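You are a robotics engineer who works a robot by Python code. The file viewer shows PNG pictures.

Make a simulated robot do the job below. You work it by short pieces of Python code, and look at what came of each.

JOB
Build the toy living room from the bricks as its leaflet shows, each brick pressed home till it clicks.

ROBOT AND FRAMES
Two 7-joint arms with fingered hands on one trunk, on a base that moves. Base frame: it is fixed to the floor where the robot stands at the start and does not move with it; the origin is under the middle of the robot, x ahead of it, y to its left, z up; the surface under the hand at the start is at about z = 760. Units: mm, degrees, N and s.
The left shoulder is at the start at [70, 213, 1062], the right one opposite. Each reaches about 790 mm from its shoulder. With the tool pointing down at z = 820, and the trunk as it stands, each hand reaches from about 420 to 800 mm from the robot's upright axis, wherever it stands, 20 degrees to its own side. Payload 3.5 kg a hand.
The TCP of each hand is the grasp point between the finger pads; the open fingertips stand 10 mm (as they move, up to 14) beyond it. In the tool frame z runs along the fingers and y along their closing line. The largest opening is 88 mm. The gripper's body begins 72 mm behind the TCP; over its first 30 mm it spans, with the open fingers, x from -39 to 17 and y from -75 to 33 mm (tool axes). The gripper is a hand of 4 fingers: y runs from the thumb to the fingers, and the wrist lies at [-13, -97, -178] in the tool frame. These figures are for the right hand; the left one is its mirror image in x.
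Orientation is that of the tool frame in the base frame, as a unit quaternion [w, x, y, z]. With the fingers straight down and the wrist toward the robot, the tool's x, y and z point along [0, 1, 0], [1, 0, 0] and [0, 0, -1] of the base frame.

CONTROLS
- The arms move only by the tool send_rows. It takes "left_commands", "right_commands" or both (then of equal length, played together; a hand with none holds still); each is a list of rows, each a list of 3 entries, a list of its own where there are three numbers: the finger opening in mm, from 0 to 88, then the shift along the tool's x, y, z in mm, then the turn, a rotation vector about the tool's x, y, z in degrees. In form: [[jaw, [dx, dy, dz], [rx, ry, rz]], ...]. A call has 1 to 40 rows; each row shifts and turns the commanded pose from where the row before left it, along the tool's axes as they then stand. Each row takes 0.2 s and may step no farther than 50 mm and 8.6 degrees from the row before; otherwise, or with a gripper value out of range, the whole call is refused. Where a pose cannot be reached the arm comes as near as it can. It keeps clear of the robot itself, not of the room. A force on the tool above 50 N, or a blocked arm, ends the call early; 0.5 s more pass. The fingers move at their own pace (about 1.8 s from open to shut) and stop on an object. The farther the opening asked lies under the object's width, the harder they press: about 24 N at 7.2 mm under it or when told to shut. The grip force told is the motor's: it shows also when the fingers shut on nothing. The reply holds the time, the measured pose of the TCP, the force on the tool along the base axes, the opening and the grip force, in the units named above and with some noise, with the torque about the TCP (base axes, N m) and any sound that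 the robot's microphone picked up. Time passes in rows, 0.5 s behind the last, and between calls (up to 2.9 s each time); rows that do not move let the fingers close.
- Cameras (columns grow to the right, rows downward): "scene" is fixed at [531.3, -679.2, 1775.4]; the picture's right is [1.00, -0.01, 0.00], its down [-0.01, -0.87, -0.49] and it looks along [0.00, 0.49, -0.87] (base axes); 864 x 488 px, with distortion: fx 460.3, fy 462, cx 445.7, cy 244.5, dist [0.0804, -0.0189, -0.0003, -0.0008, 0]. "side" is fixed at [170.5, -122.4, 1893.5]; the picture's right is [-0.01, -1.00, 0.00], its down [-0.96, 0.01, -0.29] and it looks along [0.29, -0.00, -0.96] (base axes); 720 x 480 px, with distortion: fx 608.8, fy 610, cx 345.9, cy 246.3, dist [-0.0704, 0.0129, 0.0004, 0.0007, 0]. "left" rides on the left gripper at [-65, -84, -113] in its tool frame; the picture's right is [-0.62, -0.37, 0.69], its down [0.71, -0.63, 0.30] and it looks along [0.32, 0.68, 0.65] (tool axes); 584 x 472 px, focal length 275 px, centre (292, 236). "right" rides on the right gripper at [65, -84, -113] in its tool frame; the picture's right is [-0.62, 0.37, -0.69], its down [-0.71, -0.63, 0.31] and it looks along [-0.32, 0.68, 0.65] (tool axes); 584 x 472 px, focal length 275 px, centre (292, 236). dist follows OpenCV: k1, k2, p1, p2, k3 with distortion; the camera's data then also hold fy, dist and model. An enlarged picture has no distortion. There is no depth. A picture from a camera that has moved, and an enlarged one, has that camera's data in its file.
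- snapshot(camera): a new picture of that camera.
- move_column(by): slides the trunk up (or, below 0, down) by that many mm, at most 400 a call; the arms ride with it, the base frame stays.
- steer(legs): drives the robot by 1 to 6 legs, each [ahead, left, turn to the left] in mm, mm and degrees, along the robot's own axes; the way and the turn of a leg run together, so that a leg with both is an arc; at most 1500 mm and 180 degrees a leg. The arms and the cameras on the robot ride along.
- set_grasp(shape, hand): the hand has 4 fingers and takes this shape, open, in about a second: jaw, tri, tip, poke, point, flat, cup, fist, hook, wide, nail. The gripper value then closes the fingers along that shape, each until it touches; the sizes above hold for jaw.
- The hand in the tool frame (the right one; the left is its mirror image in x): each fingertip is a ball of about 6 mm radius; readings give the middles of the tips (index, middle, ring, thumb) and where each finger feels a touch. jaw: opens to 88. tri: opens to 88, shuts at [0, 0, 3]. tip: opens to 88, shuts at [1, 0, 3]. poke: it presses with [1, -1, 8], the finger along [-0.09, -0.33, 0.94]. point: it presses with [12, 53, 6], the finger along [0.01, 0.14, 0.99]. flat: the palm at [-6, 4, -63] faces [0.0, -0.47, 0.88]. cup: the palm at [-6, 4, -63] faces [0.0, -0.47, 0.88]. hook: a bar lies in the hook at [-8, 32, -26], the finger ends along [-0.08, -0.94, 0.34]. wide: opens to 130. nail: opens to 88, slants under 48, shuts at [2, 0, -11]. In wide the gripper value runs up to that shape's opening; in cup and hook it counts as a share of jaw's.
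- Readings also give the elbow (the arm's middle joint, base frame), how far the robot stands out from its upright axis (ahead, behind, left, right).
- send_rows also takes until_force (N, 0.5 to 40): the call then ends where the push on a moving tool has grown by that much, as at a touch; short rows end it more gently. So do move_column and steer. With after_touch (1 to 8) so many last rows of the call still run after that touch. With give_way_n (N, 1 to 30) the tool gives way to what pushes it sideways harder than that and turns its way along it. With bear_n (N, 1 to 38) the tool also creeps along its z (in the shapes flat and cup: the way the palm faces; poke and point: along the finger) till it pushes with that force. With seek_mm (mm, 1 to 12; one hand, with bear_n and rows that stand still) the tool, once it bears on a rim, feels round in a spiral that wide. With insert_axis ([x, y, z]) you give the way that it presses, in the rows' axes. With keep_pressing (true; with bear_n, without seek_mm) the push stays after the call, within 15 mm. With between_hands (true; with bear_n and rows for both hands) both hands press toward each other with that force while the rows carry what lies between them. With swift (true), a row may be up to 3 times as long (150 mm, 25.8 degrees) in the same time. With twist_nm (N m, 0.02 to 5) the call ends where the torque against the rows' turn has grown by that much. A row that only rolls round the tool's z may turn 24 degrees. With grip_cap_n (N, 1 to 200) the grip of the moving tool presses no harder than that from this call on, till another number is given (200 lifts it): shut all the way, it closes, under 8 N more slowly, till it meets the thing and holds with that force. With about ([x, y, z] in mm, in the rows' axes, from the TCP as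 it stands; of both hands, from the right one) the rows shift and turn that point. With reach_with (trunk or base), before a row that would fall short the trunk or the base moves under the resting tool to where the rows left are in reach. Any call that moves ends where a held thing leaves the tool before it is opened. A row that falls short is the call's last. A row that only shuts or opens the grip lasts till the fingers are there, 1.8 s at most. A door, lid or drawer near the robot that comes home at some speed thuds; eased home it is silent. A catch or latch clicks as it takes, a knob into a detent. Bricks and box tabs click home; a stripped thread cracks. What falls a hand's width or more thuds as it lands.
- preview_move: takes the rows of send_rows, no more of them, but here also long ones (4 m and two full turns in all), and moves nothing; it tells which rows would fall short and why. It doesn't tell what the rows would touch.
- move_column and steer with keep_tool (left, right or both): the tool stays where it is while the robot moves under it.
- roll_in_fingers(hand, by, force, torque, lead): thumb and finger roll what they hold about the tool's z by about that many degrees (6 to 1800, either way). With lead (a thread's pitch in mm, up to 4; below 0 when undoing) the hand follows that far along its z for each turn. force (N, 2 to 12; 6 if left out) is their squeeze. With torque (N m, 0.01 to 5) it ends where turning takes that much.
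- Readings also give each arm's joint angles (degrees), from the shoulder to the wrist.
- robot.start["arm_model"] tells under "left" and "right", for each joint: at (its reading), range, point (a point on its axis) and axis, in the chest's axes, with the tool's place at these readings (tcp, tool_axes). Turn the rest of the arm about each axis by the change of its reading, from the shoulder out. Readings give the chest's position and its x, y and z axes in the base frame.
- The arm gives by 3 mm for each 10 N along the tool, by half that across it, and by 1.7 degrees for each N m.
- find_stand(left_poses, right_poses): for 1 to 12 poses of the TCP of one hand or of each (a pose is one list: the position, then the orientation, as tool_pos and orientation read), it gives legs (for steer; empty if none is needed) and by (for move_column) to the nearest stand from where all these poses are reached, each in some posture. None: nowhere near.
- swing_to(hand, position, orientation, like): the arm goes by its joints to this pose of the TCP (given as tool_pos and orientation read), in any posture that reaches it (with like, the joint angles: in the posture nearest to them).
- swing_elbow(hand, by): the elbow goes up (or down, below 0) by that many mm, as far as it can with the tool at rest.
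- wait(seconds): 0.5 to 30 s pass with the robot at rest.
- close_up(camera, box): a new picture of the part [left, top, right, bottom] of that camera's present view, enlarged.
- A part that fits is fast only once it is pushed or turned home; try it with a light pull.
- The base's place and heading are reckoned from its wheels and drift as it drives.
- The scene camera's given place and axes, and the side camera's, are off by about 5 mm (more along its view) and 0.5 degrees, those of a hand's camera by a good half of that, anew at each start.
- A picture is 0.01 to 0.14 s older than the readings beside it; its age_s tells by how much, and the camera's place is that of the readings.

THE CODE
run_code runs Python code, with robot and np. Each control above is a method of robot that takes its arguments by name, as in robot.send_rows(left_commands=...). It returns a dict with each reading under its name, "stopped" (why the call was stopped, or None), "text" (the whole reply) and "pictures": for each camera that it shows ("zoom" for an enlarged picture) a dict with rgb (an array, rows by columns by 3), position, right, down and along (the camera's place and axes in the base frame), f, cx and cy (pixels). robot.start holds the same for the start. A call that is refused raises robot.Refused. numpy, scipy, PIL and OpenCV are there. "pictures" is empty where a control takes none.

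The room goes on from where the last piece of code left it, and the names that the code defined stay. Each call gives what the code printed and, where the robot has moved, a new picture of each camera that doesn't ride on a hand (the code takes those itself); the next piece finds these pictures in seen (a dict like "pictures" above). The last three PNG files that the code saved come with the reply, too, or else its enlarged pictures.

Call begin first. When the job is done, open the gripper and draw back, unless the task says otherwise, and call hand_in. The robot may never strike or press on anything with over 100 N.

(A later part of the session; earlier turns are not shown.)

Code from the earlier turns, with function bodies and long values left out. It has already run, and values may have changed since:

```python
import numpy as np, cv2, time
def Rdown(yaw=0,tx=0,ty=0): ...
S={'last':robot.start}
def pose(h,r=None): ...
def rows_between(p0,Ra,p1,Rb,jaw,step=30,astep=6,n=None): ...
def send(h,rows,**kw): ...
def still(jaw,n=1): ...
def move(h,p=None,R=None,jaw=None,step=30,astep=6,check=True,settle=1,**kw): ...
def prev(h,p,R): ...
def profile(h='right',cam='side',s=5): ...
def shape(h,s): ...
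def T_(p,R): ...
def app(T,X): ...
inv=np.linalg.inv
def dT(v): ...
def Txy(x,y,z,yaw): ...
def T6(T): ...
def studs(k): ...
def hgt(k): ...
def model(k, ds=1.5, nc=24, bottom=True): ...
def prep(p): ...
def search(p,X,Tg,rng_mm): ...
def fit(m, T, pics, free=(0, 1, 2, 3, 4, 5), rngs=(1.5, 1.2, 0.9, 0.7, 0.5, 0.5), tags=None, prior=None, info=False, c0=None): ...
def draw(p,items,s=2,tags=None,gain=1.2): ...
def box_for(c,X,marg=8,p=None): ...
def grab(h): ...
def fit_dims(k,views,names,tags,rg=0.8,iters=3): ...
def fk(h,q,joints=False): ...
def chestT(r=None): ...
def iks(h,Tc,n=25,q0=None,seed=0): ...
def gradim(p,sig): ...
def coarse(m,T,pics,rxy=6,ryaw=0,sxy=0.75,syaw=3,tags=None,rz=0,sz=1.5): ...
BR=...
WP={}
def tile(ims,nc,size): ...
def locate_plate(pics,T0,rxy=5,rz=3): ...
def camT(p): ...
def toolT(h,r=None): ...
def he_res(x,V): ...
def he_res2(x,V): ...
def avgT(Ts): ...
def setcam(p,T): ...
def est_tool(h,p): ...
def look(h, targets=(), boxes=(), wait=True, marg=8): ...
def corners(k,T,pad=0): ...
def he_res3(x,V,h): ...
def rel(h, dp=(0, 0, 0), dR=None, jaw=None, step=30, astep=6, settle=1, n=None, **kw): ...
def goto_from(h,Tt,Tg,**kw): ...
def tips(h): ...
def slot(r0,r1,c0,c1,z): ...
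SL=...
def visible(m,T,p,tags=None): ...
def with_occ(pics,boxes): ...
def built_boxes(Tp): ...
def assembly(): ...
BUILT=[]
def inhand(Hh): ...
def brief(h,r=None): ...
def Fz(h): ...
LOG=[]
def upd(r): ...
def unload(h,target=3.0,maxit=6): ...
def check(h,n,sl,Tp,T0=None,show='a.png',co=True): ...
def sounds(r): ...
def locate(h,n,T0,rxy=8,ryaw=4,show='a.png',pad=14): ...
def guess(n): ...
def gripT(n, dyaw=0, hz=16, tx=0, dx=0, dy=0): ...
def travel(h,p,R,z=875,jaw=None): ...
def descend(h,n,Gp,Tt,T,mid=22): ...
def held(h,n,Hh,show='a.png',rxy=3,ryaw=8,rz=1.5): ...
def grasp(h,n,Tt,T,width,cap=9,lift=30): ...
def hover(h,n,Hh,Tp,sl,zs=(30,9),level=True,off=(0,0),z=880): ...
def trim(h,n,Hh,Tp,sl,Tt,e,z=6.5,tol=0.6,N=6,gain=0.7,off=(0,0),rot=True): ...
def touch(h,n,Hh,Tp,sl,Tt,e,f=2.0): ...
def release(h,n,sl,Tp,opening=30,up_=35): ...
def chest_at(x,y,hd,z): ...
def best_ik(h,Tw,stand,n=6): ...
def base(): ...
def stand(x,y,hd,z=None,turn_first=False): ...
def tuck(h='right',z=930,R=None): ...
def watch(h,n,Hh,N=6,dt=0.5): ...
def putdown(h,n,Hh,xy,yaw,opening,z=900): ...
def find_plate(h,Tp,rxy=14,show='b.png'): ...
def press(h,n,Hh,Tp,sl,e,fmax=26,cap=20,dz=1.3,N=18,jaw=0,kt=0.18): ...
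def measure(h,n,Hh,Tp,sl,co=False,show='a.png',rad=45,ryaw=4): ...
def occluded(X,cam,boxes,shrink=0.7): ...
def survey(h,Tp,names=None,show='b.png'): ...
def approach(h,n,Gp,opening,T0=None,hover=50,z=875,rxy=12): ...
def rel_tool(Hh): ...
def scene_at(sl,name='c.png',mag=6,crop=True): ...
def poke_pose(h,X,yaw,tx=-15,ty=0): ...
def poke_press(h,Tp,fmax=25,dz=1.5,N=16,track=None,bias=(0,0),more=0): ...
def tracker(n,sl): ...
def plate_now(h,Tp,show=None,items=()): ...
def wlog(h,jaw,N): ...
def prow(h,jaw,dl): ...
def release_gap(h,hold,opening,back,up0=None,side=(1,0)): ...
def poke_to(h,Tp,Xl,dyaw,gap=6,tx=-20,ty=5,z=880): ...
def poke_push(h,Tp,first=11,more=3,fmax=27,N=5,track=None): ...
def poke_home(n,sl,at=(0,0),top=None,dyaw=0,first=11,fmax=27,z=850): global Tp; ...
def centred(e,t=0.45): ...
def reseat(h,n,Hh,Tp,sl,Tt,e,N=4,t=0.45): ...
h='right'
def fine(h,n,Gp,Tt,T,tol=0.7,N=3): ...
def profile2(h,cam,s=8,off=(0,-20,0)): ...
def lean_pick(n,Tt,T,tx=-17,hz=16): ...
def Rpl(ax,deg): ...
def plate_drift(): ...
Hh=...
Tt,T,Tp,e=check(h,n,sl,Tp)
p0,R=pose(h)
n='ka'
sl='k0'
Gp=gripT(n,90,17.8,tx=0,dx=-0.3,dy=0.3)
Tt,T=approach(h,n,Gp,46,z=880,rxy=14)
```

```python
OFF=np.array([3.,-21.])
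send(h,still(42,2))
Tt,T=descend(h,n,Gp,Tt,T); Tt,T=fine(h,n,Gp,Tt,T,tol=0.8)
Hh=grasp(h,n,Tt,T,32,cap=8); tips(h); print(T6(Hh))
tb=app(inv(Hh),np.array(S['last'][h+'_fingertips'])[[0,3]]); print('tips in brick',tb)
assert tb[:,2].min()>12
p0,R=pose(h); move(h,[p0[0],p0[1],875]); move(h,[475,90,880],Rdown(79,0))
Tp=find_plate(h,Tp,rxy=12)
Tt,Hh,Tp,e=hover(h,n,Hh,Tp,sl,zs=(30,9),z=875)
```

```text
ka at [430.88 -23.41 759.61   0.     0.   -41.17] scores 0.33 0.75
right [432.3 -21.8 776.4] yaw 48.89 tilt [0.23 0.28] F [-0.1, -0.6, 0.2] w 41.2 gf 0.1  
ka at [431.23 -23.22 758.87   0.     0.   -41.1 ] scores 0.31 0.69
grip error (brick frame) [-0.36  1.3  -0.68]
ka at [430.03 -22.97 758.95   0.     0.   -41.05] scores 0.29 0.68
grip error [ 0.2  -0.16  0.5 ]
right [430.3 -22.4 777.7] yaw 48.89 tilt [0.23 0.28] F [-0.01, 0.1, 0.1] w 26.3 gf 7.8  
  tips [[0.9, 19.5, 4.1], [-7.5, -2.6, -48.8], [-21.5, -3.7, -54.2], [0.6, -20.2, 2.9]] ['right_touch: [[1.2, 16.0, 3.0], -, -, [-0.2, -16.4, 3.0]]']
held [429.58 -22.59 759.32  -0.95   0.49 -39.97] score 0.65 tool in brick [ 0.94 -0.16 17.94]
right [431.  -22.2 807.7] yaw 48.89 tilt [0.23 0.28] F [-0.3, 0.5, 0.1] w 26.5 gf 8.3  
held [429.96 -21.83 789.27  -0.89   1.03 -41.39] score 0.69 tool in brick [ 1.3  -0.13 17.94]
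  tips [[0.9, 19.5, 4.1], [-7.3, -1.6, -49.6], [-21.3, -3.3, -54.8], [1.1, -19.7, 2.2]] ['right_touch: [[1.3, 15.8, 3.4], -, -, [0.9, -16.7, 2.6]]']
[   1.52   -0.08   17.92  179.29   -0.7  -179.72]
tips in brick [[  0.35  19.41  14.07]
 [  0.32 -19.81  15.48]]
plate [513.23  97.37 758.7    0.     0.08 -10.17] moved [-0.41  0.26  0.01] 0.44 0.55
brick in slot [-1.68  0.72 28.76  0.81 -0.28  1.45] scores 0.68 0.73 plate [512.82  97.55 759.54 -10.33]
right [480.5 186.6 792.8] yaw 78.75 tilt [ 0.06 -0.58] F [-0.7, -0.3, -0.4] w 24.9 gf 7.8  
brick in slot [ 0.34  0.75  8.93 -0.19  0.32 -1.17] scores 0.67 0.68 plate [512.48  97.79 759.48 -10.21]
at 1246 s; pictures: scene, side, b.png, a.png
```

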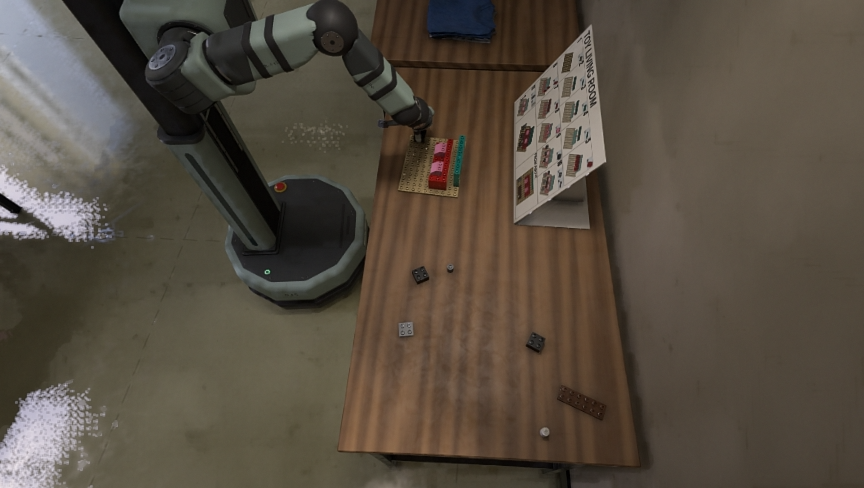

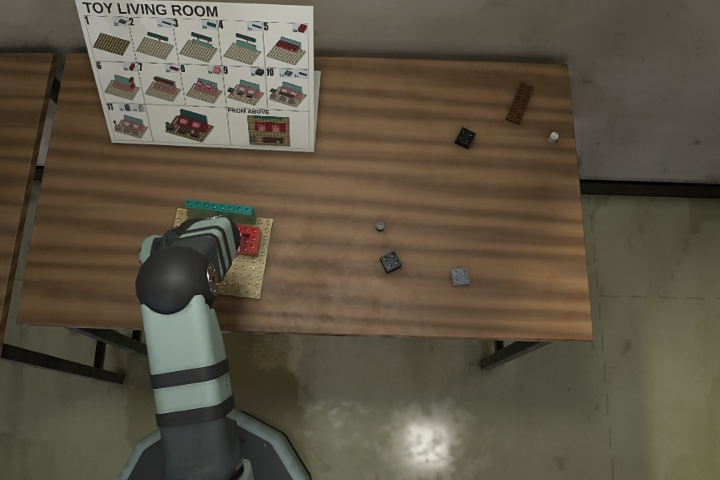

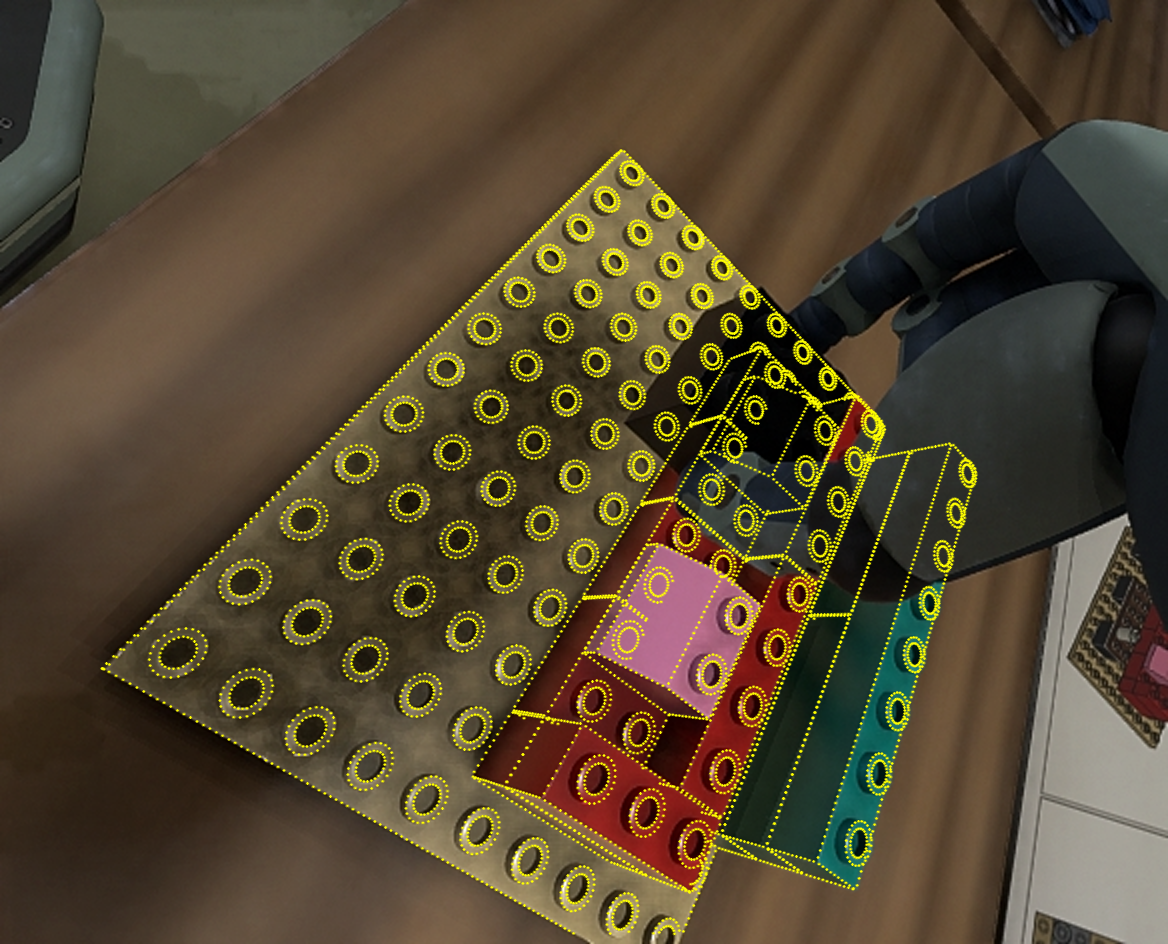

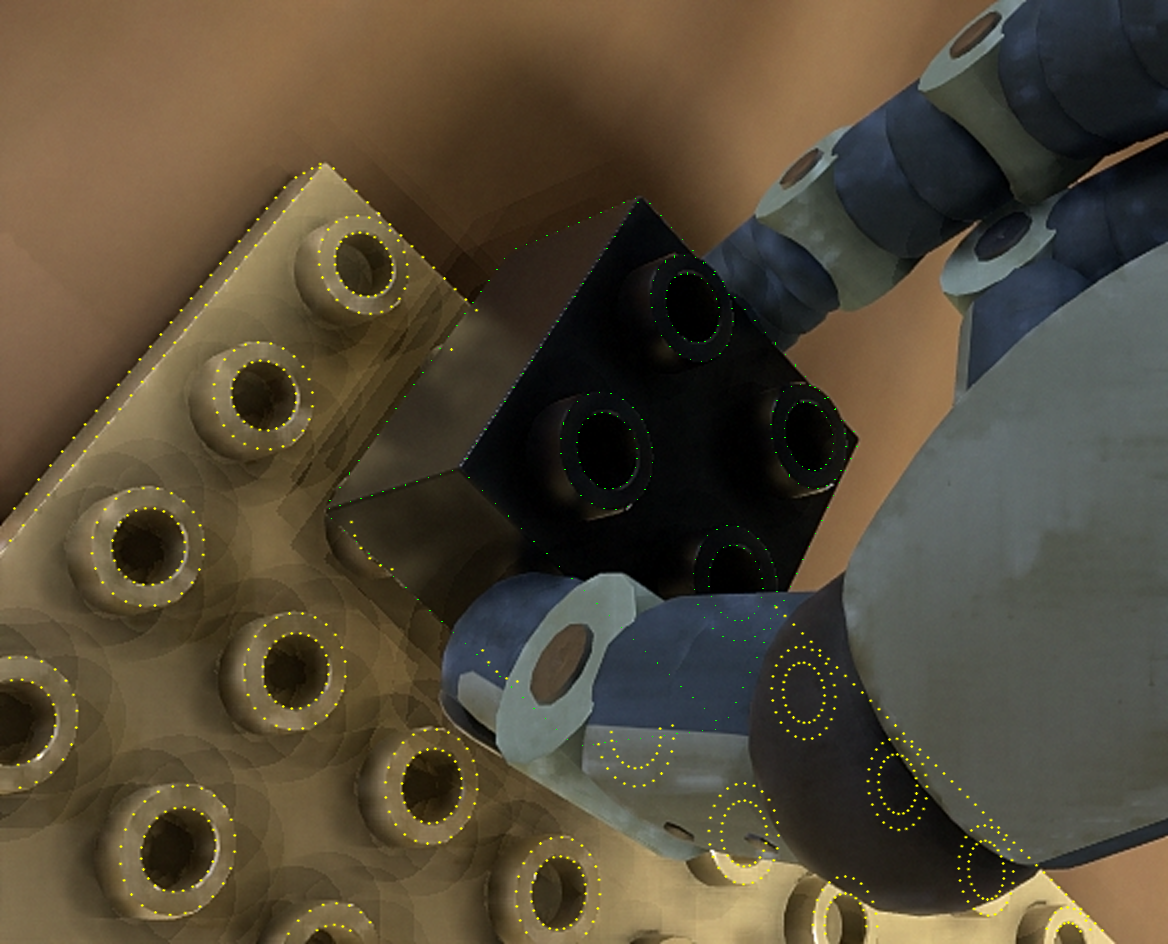

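```python
def seat_press(off=(0,0),fmax=14,cap=13,N=13,opening=38,tol=0.55):
    global Tt,Hh,Tp,e,T
    Tt,Hh,Tp,e=trim(h,n,Hh,Tp,sl,Tt,e,z=6.5,off=off,tol=tol,gain=0.6,N=7); brief(h)
    Tt,Hh,Tp,e=touch(h,n,Hh,Tp,sl,Tt,e)
    Tt,Hh,Tp,e=reseat(h,n,Hh,Tp,sl,Tt,e); tips(h); print('centred',centred(e))
    if not centred(e): return False
    n0=len(LOG)
    Tt,Hh,Tp,e,ok=press(h,n,Hh,Tp,sl,e,fmax=fmax,cap=cap,dz=1.3,N=N); tips(h)
    print('tips in plate',app(inv(Tp)@Tt,np.array(S['last'][h+'_fingertips'])[[0,3]]),LOG[n0:])
    if not(ok and [l[1] for l in LOG[n0:]]==[['heard: click']] and e[2]<0.6): return False
    release_gap(h,0,opening,0,side=(0,0))
    Tt,T,Tp,e=check(h,n,sl,Tp); BUILT.append((n,sl)); print(LOG[n0:]); return True
print(seat_press())
```

```text
brick in slot [ 0.05  0.38  7.48 -0.53  0.45 -1.17] scores 0.70 0.68 plate [512.64  97.37 759.62 -10.26]
right [481.4 185.8 791.2] yaw 79.22 tilt [ 0.19 -0.48] F [-0.31, -0.23, 0.23] w 25.7 gf 8.6  
right [481.3 185.3 786. ] yaw 79.22 tilt [ 0.19 -0.48] F [-0.3, -0.1, -0.2] w 26.2 gf 8.1 STOP: stopped in row 13 (right hand): the force on the tool changed by as much as was asked; the 
brick in slot [ 0.28  0.45  2.78 -0.47  0.24  0.03] scores 0.71 0.67 plate [513.22  97.17 759.12 -10.13]
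  tips [[1.1, 18.3, 3.4], [-7.3, -1.6, -49.6], [-21.3, -3.3, -54.8], [1.1, -21.6, 1.6]] ['right_touch: [[1.8, 15.0, 2.3], -, -, [1.0, -16.1, 1.3]]']
centred True
right [481.  185.4 785.8] yaw 79.33 tilt [ 0.19 -0.48] F [-0.41, 0.43, 0.92] w 25.5 gf 9.5  
brick in slot [ 0.29  0.38  2.87  0.57  0.57 -0.25] scores 0.69 0.68 plate [513.33  97.07 759.1  -10.14]
right [481.1 185.2 785.4] yaw 79.33 tilt [ 0.19 -0.48] F [-1.4, -0.58, 4.0] w 25.2 gf 10.3  
brick in slot [ 0.29  0.43  2.66  0.64  1.62 -0.18] scores 0.69 0.68 plate [512.75  96.69 758.71 -10.18]
right [480.9 185.2 785. ] yaw 79.33 tilt [ 0.17 -0.59] F [-0.75, 0.0, 5.31] w 25.2 gf 10.1  
brick in slot [ 0.29  0.48  2.5   0.69  1.29 -0.06] scores 0.69 0.67 plate [512.69  96.72 758.75 -10.22]
right [480.8 185.6 785. ] yaw 79.09 tilt [ 0.17 -0.59] F [-0.45, -0.24, 7.84] w 25.5 gf 11.9  
brick in slot [0.26 0.38 2.42 0.2  1.13 0.13] scores 0.68 0.67 plate [512.58  96.87 759.   -10.21]
right [481.8 185.9 784.4] yaw 79.33 tilt [ 0.07 -0.47] F [-0.34, -0.4, 8.45] w 25.6 gf 12.5  
brick in slot [0.18 0.5  1.75 0.91 3.98 0.09] scores 0.70 0.67 plate [513.6   97.01 759.88 -10.16]
right [481.  185.4 782.8] yaw 79.33 tilt [ 0.07 -0.47] F [-0.58, -0.65, 8.94] w 25.8 gf 12.4  
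brick in slot [ 0.2   0.46  0.44  0.97  2.98 -0.04] scores 0.67 0.66 plate [513.36  96.52 759.73 -10.15]
right [480.9 185.6 782.3] yaw 79.33 tilt [ 0.07 -0.47] F [-1.16, -0.28, 10.01] w 25.8 gf 13.3  
brick in slot [ 0.24  0.46 -0.04  0.64  1.58 -0.08] scores 0.67 0.66 plate [513.36  96.58 759.72 -10.16]
right [481.8 185.4 782.8] yaw 79.33 tilt [ 0.07 -0.47] F [-1.37, -0.81, 10.78] w 25.9 gf 13.0  
brick in slot [ 0.23  0.49 -0.15  0.58  1.26 -0.01] scores 0.67 0.66 plate [513.65  96.79 759.48 -10.17]
  ** t=1263.1 ['heard: click']
right [479.8 186.5 782.2] yaw 79.33 tilt [ 0.07 -0.47] F [-2.38, -0.86, 12.65] w 26.1 gf 12.9  ['heard: click']
brick in slot [ 0.3   0.48 -0.56  0.2   0.14 -0.08] scores 0.71 0.66 plate [512.4   96.93 759.91 -10.18]
  tips [[0.1, 16.9, 2.8], [-7.3, -1.6, -49.6], [-21.3, -3.3, -54.8], [-0.4, -20.8, 2.3]] ['right_touch: [[0.4, 13.7, 3.0], -, -, [1.4, -17.6, 2.8]]']
tips in plate [[-46.91  98.6   19.  ]
 [-46.78  60.89  19.56]] [(1263.1, ['heard: click'])]
right [479.7 186.6 781.9] yaw 79.33 tilt [ 0.19 -0.48] F [0.02, 0.0, 0.21] w 38.3 gf 0.1  
  tips [[-0.3, 24.9, 2.8], [-6.9, -2.9, -40.0], [-21.0, -6.1, -46.8], [0.1, -26.0, 3.1]] []
right [479.5 184.6 829.1] yaw 79.33 tilt [ 0.19 -0.48] F [-0.5, -0.4, 0.5] w 38.3 gf 0.0  
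  tips [[-0.3, 24.9, 2.8], [-6.9, -2.9, -40.0], [-21.0, -6.1, -46.8], [0.1, -26.0, 3.1]] []
brick in slot [ 0.23  0.35 -0.65  0.06  0.19 -0.11] scores 0.78 0.67 plate [513.16  97.42 758.97 -10.21]
[(1263.1, ['heard: click'])]
True
at 1269 s; pictures: scene, side, a.png
```

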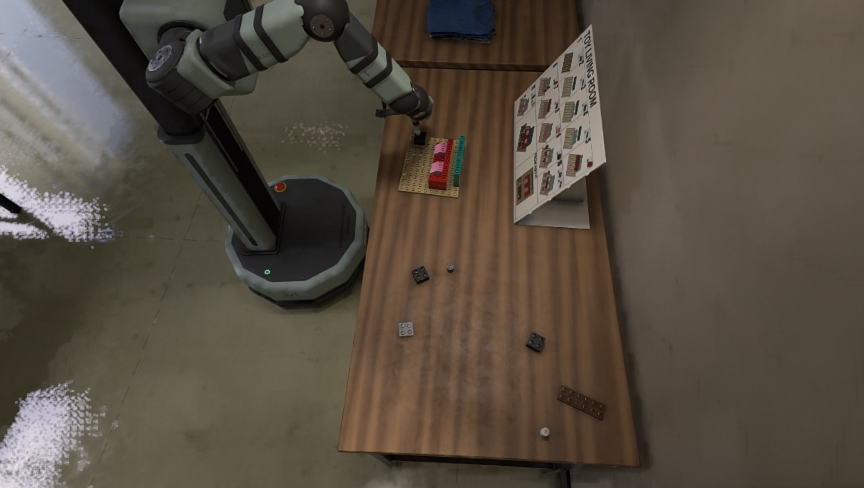

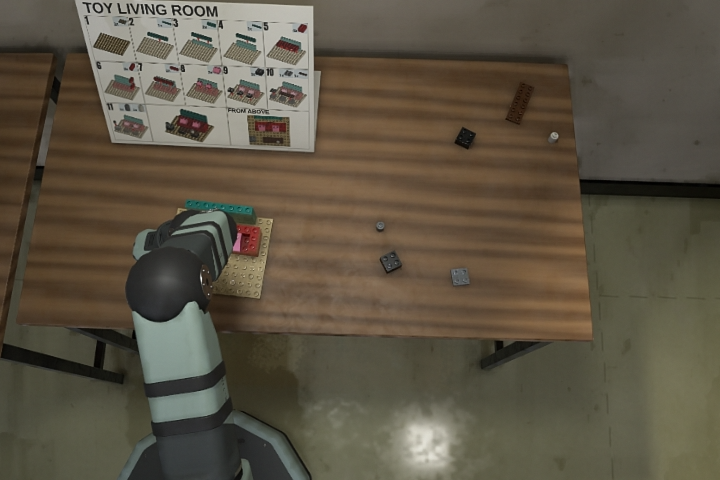

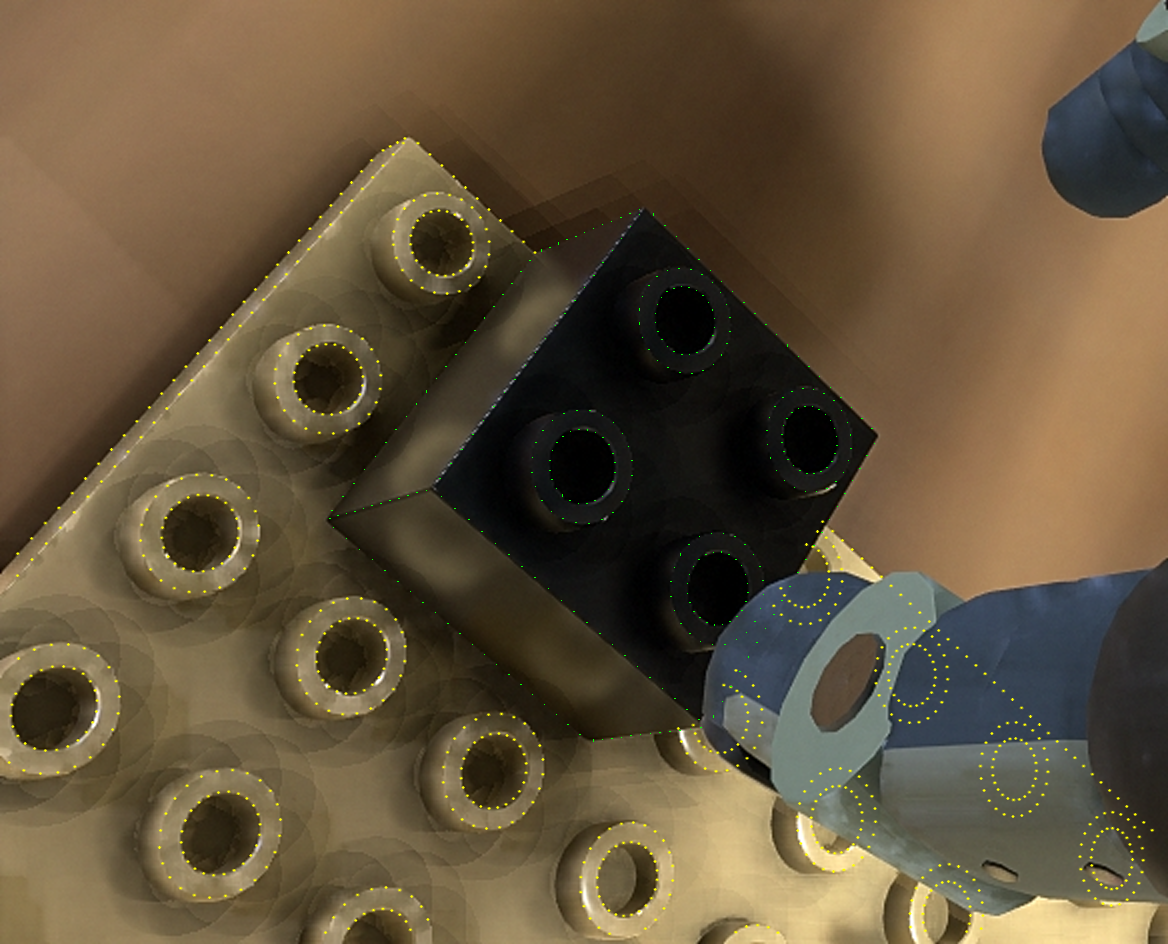

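```python
_measure0=measure if '_measure0' not in globals() else _measure0
BIAS={k:np.array([0.25,0.4,-0.55]) for k in('ka','kb','kc')}
def measure(h,n,Hh,Tp,sl,co=False,show='a.png',**kw):
    Tt,T,Tp,e=_measure0(h,n,Hh,Tp,sl,co=co,show=show,**kw)
    if n in BIAS:
        T=T.copy(); T[:3,3]-=Tp[:3,:3]@BIAS[n]; e=e.copy(); e[:3]-=BIAS[n]
    return Tt,T,Tp,e
n='kb'; sl='k1'
p0,R=pose(h); move(h,[p0[0],p0[1],870]); move(h,[470,-60,875],Rdown(45,0),jaw=44)
OFF=np.array([-2.,-23.])
Gp=gripT(n,90,17.8,tx=0,dx=0.0,dy=0.3)
Tt,T=approach(h,n,Gp,44,z=870,rxy=12); brief(h)
Tt,T=descend(h,n,Gp,Tt,T); Tt,T=fine(h,n,Gp,Tt,T,tol=0.8)
Hh=grasp(h,n,Tt,T,32,cap=8); tips(h); print(T6(Hh))
tb=app(inv(Hh),np.array(S['last'][h+'_fingertips'])[[0,3]]); print('tips in brick',tb)
assert tb[:,2].min()>12
p0,R=pose(h); move(h,[p0[0],p0[1],870]); move(h,[470,-20,875],Rdown(79,0))
Tt,Hh,Tp,e=hover(h,n,Hh,Tp,sl,zs=(32,9),z=875)
```

```text
kb at [ 473.2  -235.22  758.83    0.      0.    -67.12] scores 0.40 0.77
offset from survey [ -6.51 -22.53] joints [119.9, 39.1, -27.9, 80.1, -43.5, -12.9, -52.7]
right [ 477.1 -236.1  826.9] yaw 25.32 tilt [-0.22 -0.13] F [0.47, 0.1, 0.43] w 42.9 gf 0.0  
kb at [ 473.33 -235.03  759.27    0.      0.    -67.1 ] scores 0.34 0.78
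right [ 475.2 -234.5  776.7] yaw 23.00 tilt [-0.1   0.06] F [0.0, -0.3, 0.2] w 42.9 gf 0.1  
kb at [ 474.21 -234.69  758.32    0.      0.    -67.1 ] scores 0.38 0.78
grip error (brick frame) [0.23 0.22 0.6 ]
right [ 475.  -234.5  776.8] yaw 23.00 tilt [0. 0.] F [0.14, -0.01, -0.08] w 27.7 gf 8.0  
  tips [[0.5, 18.4, 3.6], [-6.5, -2.2, -49.2], [-20.8, -4.0, -55.1], [0.1, -20.0, 2.4]] ['right_touch: [[0.3, 15.6, 3.1], -, -, [0.0, -16.3, 2.8]]']
held [ 475.31 -234.32  758.38   -0.04   -0.19  -66.19] score 0.70 tool in brick [ 0.19 -0.54 18.4 ]
right [ 475.4 -235.1  808.8] yaw 23.00 tilt [0. 0.] F [-0.1, 0.1, -0.4] w 27.0 gf 7.9  
held [ 475.71 -234.3   790.27   -0.01   -0.3   -66.3 ] score 0.72 tool in brick [ 0.23 -0.46 18.28]
  tips [[0.5, 18.4, 3.6], [-7.4, -1.4, -49.4], [-20.8, -4.0, -55.1], [0.1, -19.9, 2.5]] ['right_touch: [[0.6, 15.6, 2.4], -, -, [0.9, -16.4, 2.9]]']
[  0.15   0.45  18.28 179.98   0.27 179.27]
tips in brick [[ -0.06  17.95  14.69]
 [ -0.14 -20.35  15.78]]
brick in slot [-0.53 -0.32 28.25 -0.92  0.3  -0.44] scores 0.73 0.58 plate [512.31  96.99 759.06 -10.12]
right [468.4 121.5 793.5] yaw 79.22 tilt [-0.55  0.28] F [-0.6, -0.3, 0.5] w 28.4 gf 8.2  
brick in slot [-0.09  0.41  8.99 -0.24  0.58 -0.07] scores 0.70 0.54 plate [512.83  96.94 759.43 -10.27]
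at 1294 s; pictures: scene, side, a.png
```

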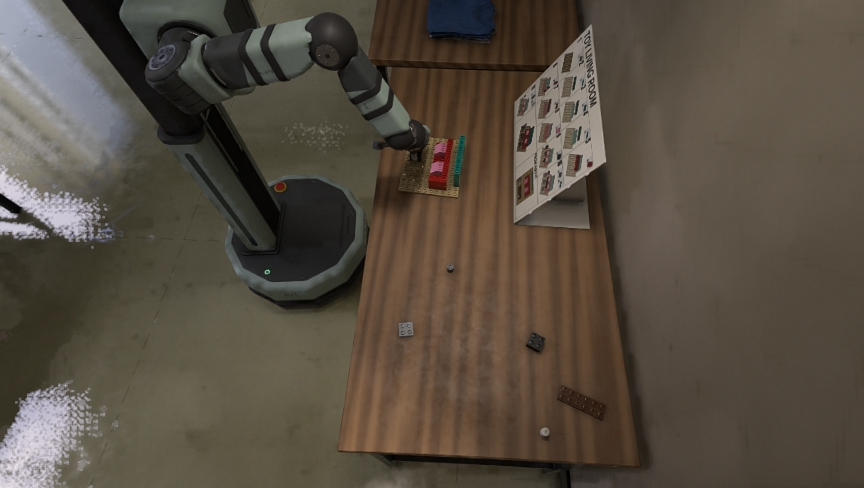

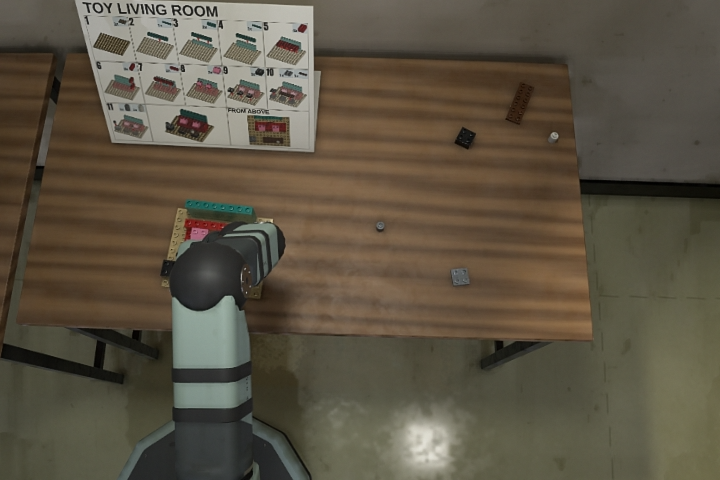

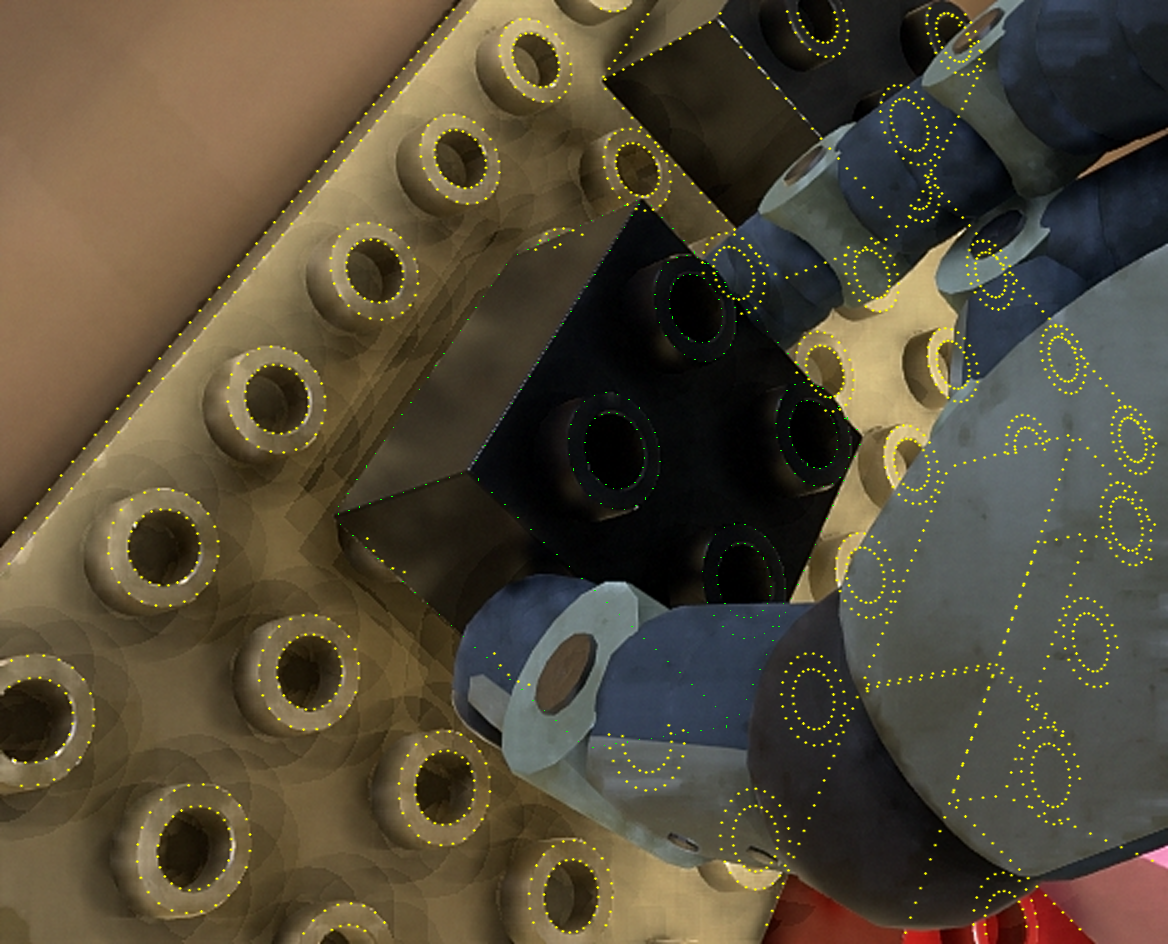

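```python
print(seat_press(fmax=15))
```

```text
brick in slot [ 0.21  0.18  6.45  0.12  0.97 -1.6 ] scores 0.70 0.54 plate [512.81  96.4  760.33 -10.18]
brick in slot [0.53 0.77 6.27 0.4  0.33 0.17] scores 0.68 0.54 plate [512.63  97.03 759.01 -10.18]
right [469.  121.1 790.5] yaw 80.13 tilt [-0.68  0.17] F [-0.03, -0.24, 0.06] w 27.1 gf 8.0  
right [470.3 120.8 787.2] yaw 80.02 tilt [-0.56  0.16] F [0.0, 0.5, 1.2] w 27.2 gf 8.0 STOP: stopped in row 10 (right hand): the force on the tool changed by as much as was asked; the 
brick in slot [0.26 0.38 2.86 0.55 0.19 0.08] scores 0.69 0.54 plate [513.74  96.41 759.48 -10.18]
  tips [[0.5, 18.4, 3.6], [-7.4, -1.4, -49.4], [-20.8, -4.0, -55.1], [-0.1, -20.3, 2.9]] ['right_touch: [[-0.3, 15.3, 3.1], -, -, [-0.3, -16.2, 2.7]]']
centred True
right [469.3 120.7 785.5] yaw 80.13 tilt [-0.56  0.16] F [-1.17, 0.8, 3.1] w 27.4 gf 10.0  
brick in slot [ 0.27  0.36  2.74  0.53  1.3  -0.02] scores 0.71 0.53 plate [513.18  96.64 758.88 -10.21]
right [469.2 120.7 785. ] yaw 80.13 tilt [-0.57  0.05] F [-1.35, -0.23, 5.62] w 27.9 gf 9.8  
brick in slot [ 0.28  0.34  2.65  0.38  1.16 -0.01] scores 0.72 0.53 plate [513.25  96.79 759.02 -10.23]
right [469.3 122.9 785.9] yaw 80.13 tilt [-0.47 -0.07] F [-0.72, -1.01, 7.45] w 27.1 gf 11.5  
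brick in slot [0.26 0.37 2.36 0.19 1.55 0.1 ] scores 0.71 0.53 plate [512.88  97.06 759.95 -10.18]
right [469.2 123.  785.7] yaw 80.13 tilt [-0.47 -0.07] F [-1.26, -1.39, 7.7] w 27.0 gf 13.0  
brick in slot [0.3  0.4  2.26 0.07 1.54 0.07] scores 0.70 0.53 plate [512.95  97.14 759.97 -10.16]
right [469.6 121.7 784.2] yaw 80.02 tilt [-0.82 -0.16] F [-0.4, -1.21, 8.85] w 26.8 gf 12.6  
brick in slot [0.21 0.37 1.76 0.17 4.18 0.07] scores 0.72 0.53 plate [513.02  97.17 759.17 -10.25]
right [469.5 121.5 783.5] yaw 80.02 tilt [-0.82 -0.16] F [0.41, -1.17, 9.66] w 26.8 gf 12.8  
brick in slot [0.15 0.28 1.46 0.24 5.73 0.17] scores 0.70 0.53 plate [512.91  96.77 758.59 -10.26]
right [468.3 121.2 783.1] yaw 80.02 tilt [-0.82 -0.16] F [-1.61, -1.36, 10.3] w 27.1 gf 13.1  
brick in slot [ 0.26  0.43 -0.38 -0.03  0.96  0.03] scores 0.70 0.52 plate [512.21  96.76 760.32 -10.26]
  ** t=1310.1 ['heard: click']
right [468.3 121.4 782.6] yaw 80.25 tilt [-0.82 -0.16] F [-2.06, -1.61, 11.7] w 27.1 gf 12.8  ['heard: click']
brick in slot [ 0.3   0.44 -0.59  0.03  0.15  0.04] scores 0.70 0.52 plate [512.29  96.84 760.34 -10.15]
  tips [[-0.2, 18.4, 3.1], [-7.4, -1.4, -49.4], [-20.8, -4.0, -55.1], [0.5, -20.5, 2.1]] ['right_touch: [[0.1, 15.2, 3.1], -, -, [0.8, -15.6, 2.2]]']
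tips in plate [[-47.55  34.66  19.37]
 [-48.01  -4.26  19.88]] [(1310.1, ['heard: click'])]
right [469.6 121.5 780.5] yaw 80.24 tilt [-0.69  0.06] F [-0.2, 0.3, -0.02] w 37.6 gf 0.0  
  tips [[-0.1, 25.2, 3.0], [-6.2, -3.0, -40.5], [-20.7, -5.7, -46.4], [-0.4, -26.3, 2.1]] []
right [467.6 120.4 829.4] yaw 80.24 tilt [-0.57  0.05] F [0.4, 0.8, 0.9] w 37.6 gf 0.0  
  tips [[-0.1, 25.2, 3.0], [-6.2, -3.0, -40.5], [-20.7, -5.7, -46.4], [-0.4, -26.3, 2.1]] []
brick in slot [ 0.24  0.39 -0.72  0.03  0.2   0.  ] scores 0.77 0.61 plate [512.68  96.81 759.52 -10.17]
[(1310.1, ['heard: click'])]
True
at 1316 s; pictures: scene, side, a.png
```

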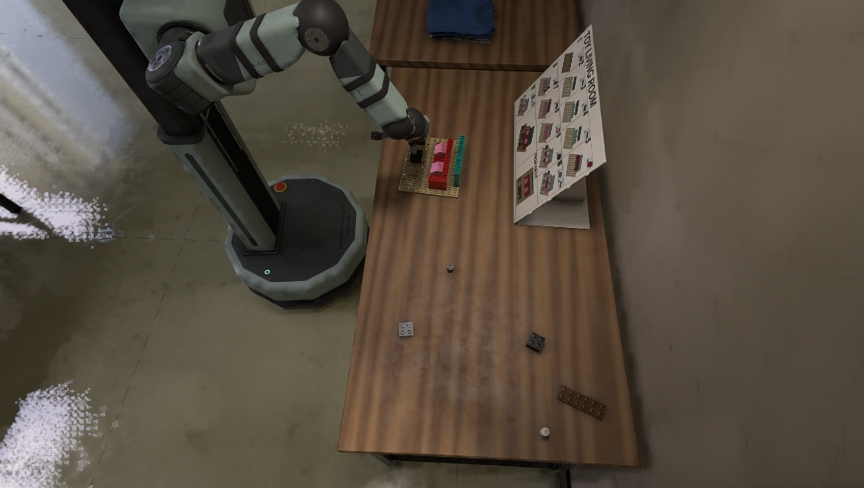

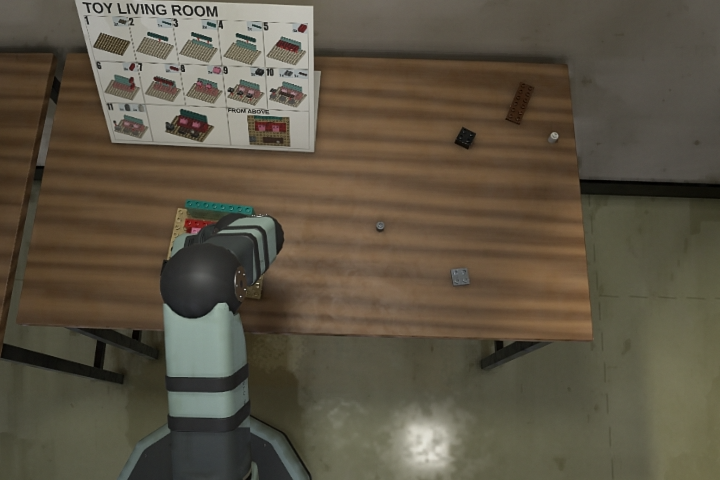

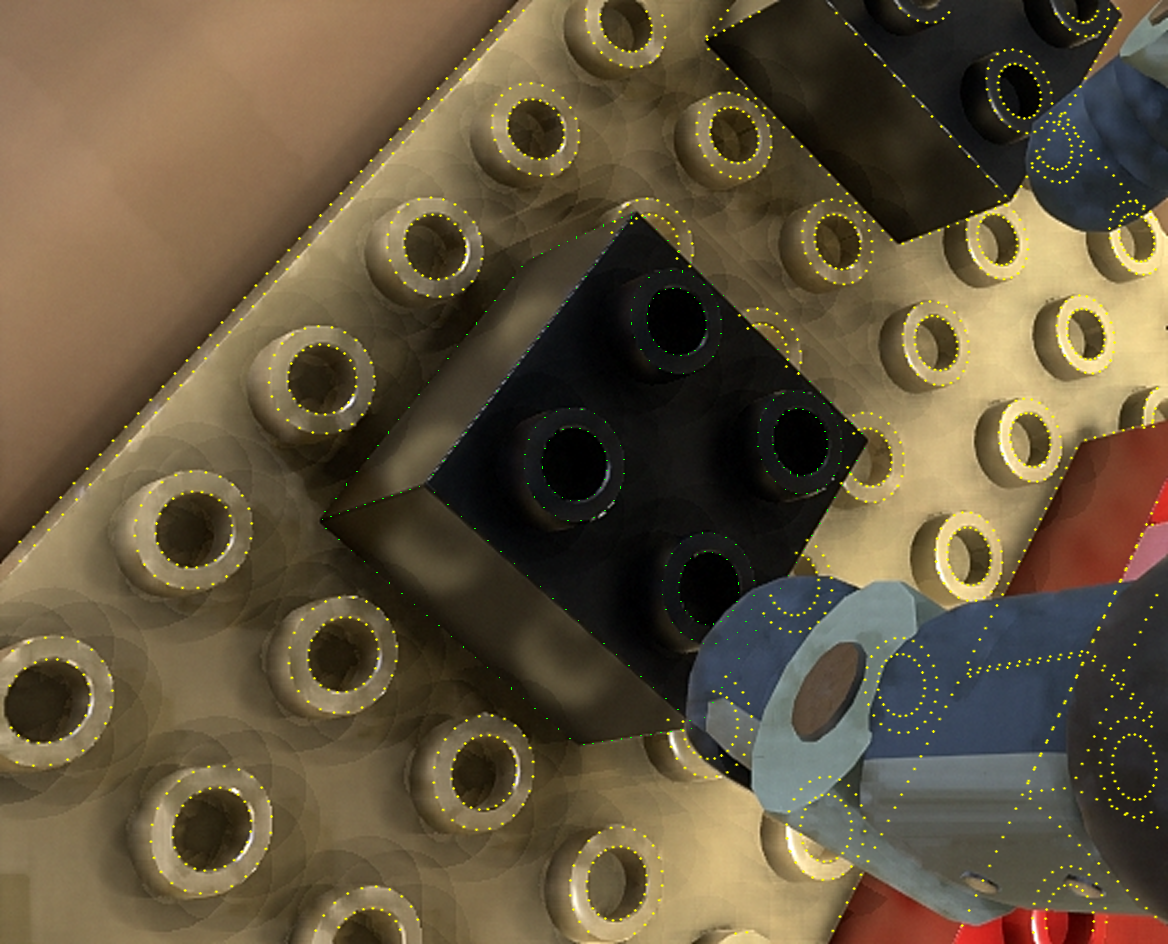

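```python
def press(h,n,Hh,Tp,sl,e,fmax=26,cap=20,dz=1.3,N=18,jaw=0,kt=0.18):
    n0=len(LOG); k=BR[n][0]; ya=abs(inv(Hh)[1,1])>0.7; tip_=S['last'][h+'_shape'] in('tip','nail')
    for i in range(N):
        F=Fz(h); d=np.clip(F[:2]*0.12,-0.35,0.35)
        t=np.array([-e[4]*kt if (k[0]==1 or (tip_ and ya)) else 0, e[3]*kt if (k[1]==1 or (tip_ and not ya)) else 0,0]); t=Tp[:3,:3]@np.clip(t,-0.5,0.5)
        rel(h,[d[0]+t[0],d[1]+t[1],-dz],step=0.7,jaw=jaw,settle=2,grip_cap_n=min(cap,max(10,F[2]*1.3+5))); brief(h)
        Tt,T,Tp,e=measure(h,n,Hh,Tp,sl,co=True); Hh=inv(Tt)@T
        if len(LOG)>n0 or Fz(h)[2]>fmax: break
        if np.abs(e[:2]).max()>1.5 or np.abs(e[3:5]).max()>6.5: print('off!'); break
    return Tt,Hh,Tp,e,len(LOG)>n0
n='kc'; sl='k2'
t=T6(WP[n]); WP[n]=Txy(t[0],t[1],760,t[5]-90)
OFF=np.array([-10.,-29.])
Gp=gripT(n,90,17.8,tx=0,dx=0.0,dy=0.3); tg=guess(n)@Gp; print(T6(tg))
for st in [(10,-60,0,1140),(10,-130,0,1140),(20,-200,0,1140)]:
    o=best_ik(h,tg,st); print(st,None if o is None else (round(o[0]),o[1]))
p0,R=pose(h); move(h,[p0[0],p0[1],875]); move(h,[490,0,900],Rdown(10,0),jaw=44)
stand(10,-130,0,1140)
Tt,T=approach(h,n,Gp,44,z=880,rxy=16); brief(h)
```

```text
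[ 730.26 -404.29  777.1   180.      0.     60.36]
(10, -60, 0, 1140) None
(10, -130, 0, 1140) (9, array([ 76.7 ,   0.13, -24.23,  11.22,  -0.06, -34.94,  41.7 ]))
(20, -200, 0, 1140) (15, array([ 79.95,  -7.56,   0.33,  17.49,  25.97, -28.69,  17.03]))
base [  13.1 -130.7    0.2] None
kc at [ 726.91 -405.36  758.75    0.      0.   -122.2 ] scores 0.50 0.81
offset from survey [-13.09 -30.22] joints [97.3, -1.9, -9.2, 42.4, 10.7, -23.0, 26.3]
right [ 728.4 -406.   826.3] yaw -29.74 tilt [ 0.31 -0.08] F [-0.23, -0.4, -0.45] w 42.8 gf 0.0
at 1327 s; pictures: scene, side, a.png
```

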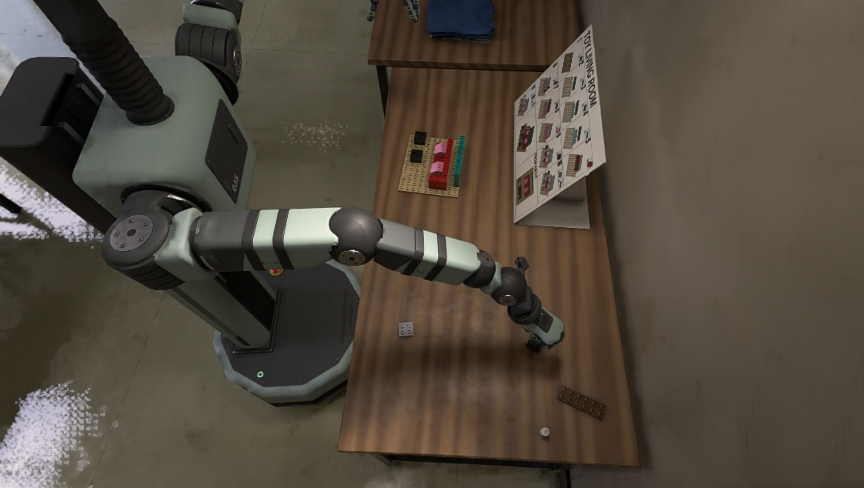

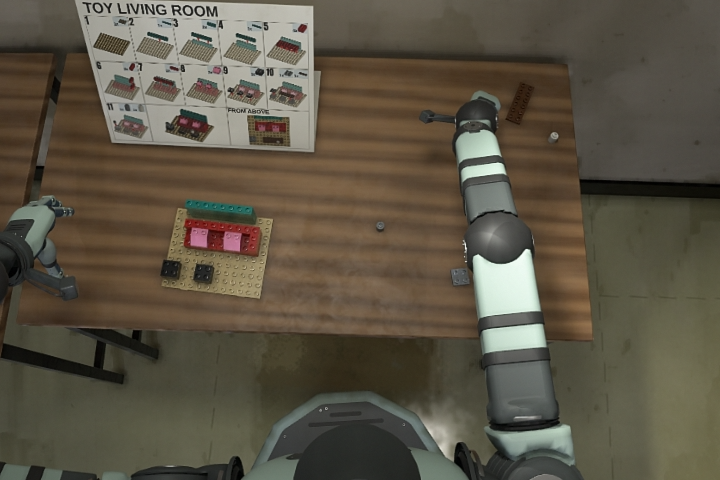

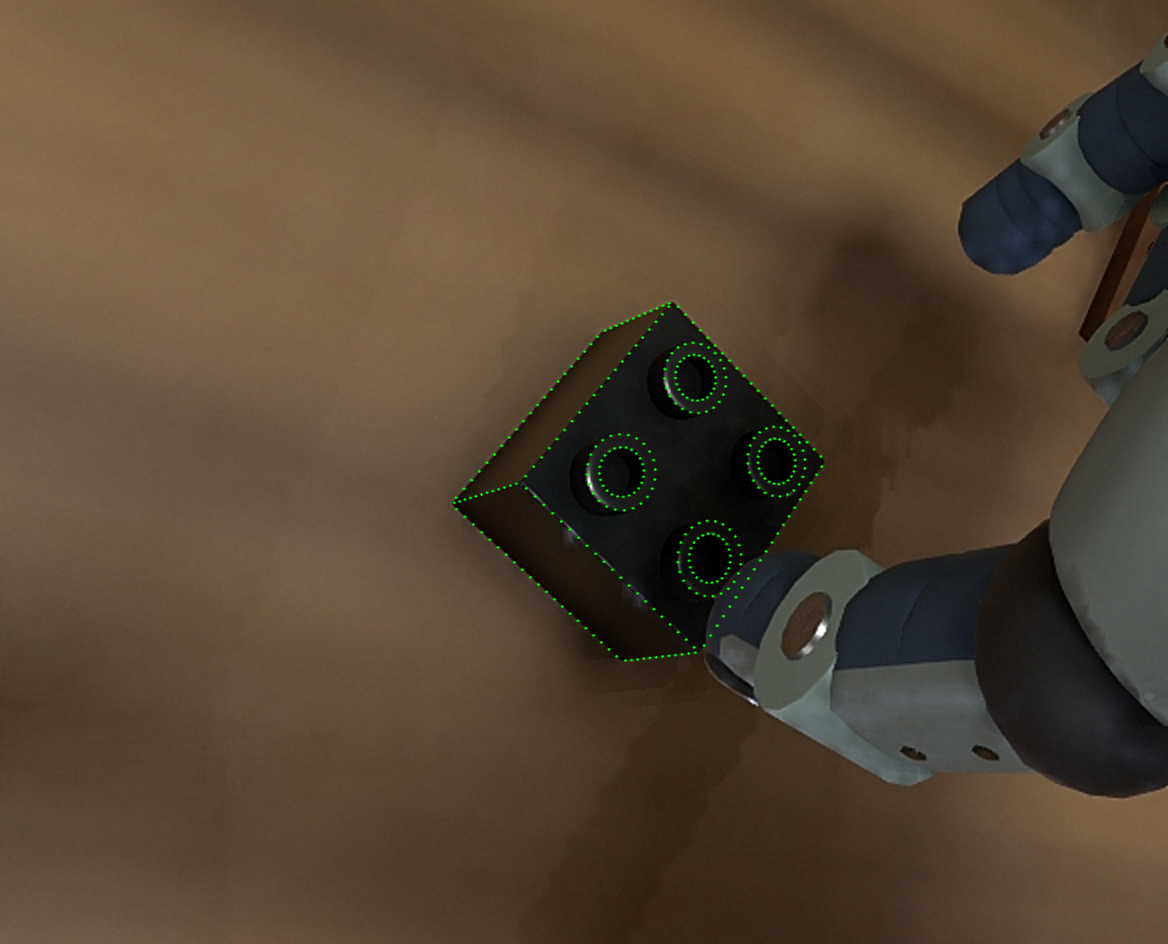

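```python
r=upd(robot.move_column(by=-60,keep_tool='right')); brief(h); print(r['chest position'],r['right_joint angles'])
Tt,T,s=locate(h,n,T,rxy=5)
Tt,T=descend(h,n,Gp,Tt,T); Tt,T=fine(h,n,Gp,Tt,T,tol=0.8)
Hh=grasp(h,n,Tt,T,32,cap=8); tips(h); print(T6(Hh))
tb=app(inv(Hh),np.array(S['last'][h+'_fingertips'])[[0,3]]); print('tips in brick',tb)
assert tb[:,2].min()>12
p0,R=pose(h); move(h,[p0[0],p0[1],875]); move(h,[520,-340,885],Rdown(20,0))
stand(-20,228,0,1140)
move(h,[470,50,885],Rdown(79,0))
Hh=held(h,n,Hh)
Tp=find_plate(h,Tp,rxy=14)
```

```text
right [ 728.  -406.   826.7] yaw -29.74 tilt [ 0.31 -0.08] F [0.3, 0.3, -1.1] w 42.8 gf 0.1  
[17.8, -127.4, 1079.3] [106.7, -2.4, -9.1, 49.7, 10.2, -25.0, 25.2]
kc at [ 726.91 -405.31  758.88    0.      0.   -122.15] scores 0.45 0.84
kc at [ 727.68 -405.51  758.74    0.      0.   -122.3 ] scores 0.40 0.79
right [ 727.8 -404.3  776.3] yaw -32.00 tilt [-0.2  -0.11] F [-0.2, -0.5, 0.4] w 42.8 gf 0.2  
kc at [ 727.84 -404.53  758.62    0.      0.   -122.23] scores 0.36 0.75
grip error (brick frame) [ 0.06  0.41 -0.12]
right [ 727.8 -404.3  776.7] yaw -32.00 tilt [-0.2  -0.11] F [0.0, 0.04, 0.0] w 29.1 gf 7.6  
  tips [[-0.1, 19.8, 3.1], [-7.4, -2.1, -48.3], [-21.1, -5.1, -55.0], [0.0, -20.3, 1.8]] ['right_touch: [[-0.1, 16.1, 2.5], -, -, [-0.1, -16.2, 1.3]]']
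held [ 729.1  -405.03  759.03    0.36   -0.39 -121.92] score 0.73 tool in brick [ 0.37 -0.55 17.27]
right [ 727.9 -406.7  806.5] yaw -32.00 tilt [-0.2  -0.11] F [-0.4, 0.6, -0.2] w 29.1 gf 7.9  
held [ 729.01 -407.41  789.1     0.38   -0.45 -121.93] score 0.72 tool in brick [ 0.41 -0.47 17.14]
  tips [[-0.1, 19.8, 3.1], [-7.4, -2.1, -48.3], [-21.1, -5.1, -55.0], [0.0, -20.3, 1.8]] ['right_touch: [[0.6, 16.6, 2.5], -, -, [0.1, -16.0, 2.3]]']
[   0.31    0.53   17.14 -179.81    0.34  179.94]
tips in brick [[  0.52  19.32  13.98]
 [  0.38 -20.78  15.41]]
base [-14.9 227.2  -0.3] None
chest [-14.3, 224.1, 1139.4] None
held [468.9   50.38 866.7    0.01   0.04 -11.  ] score 0.74 tool in brick [ 0.19 -0.75 17.51]
plate [516.74  93.35 758.5   -0.05   0.05 -10.53] moved [ 4.05 -3.46 -0.36] 0.38 0.48
at 1348 s; pictures: scene, side, a.png, b.png
```

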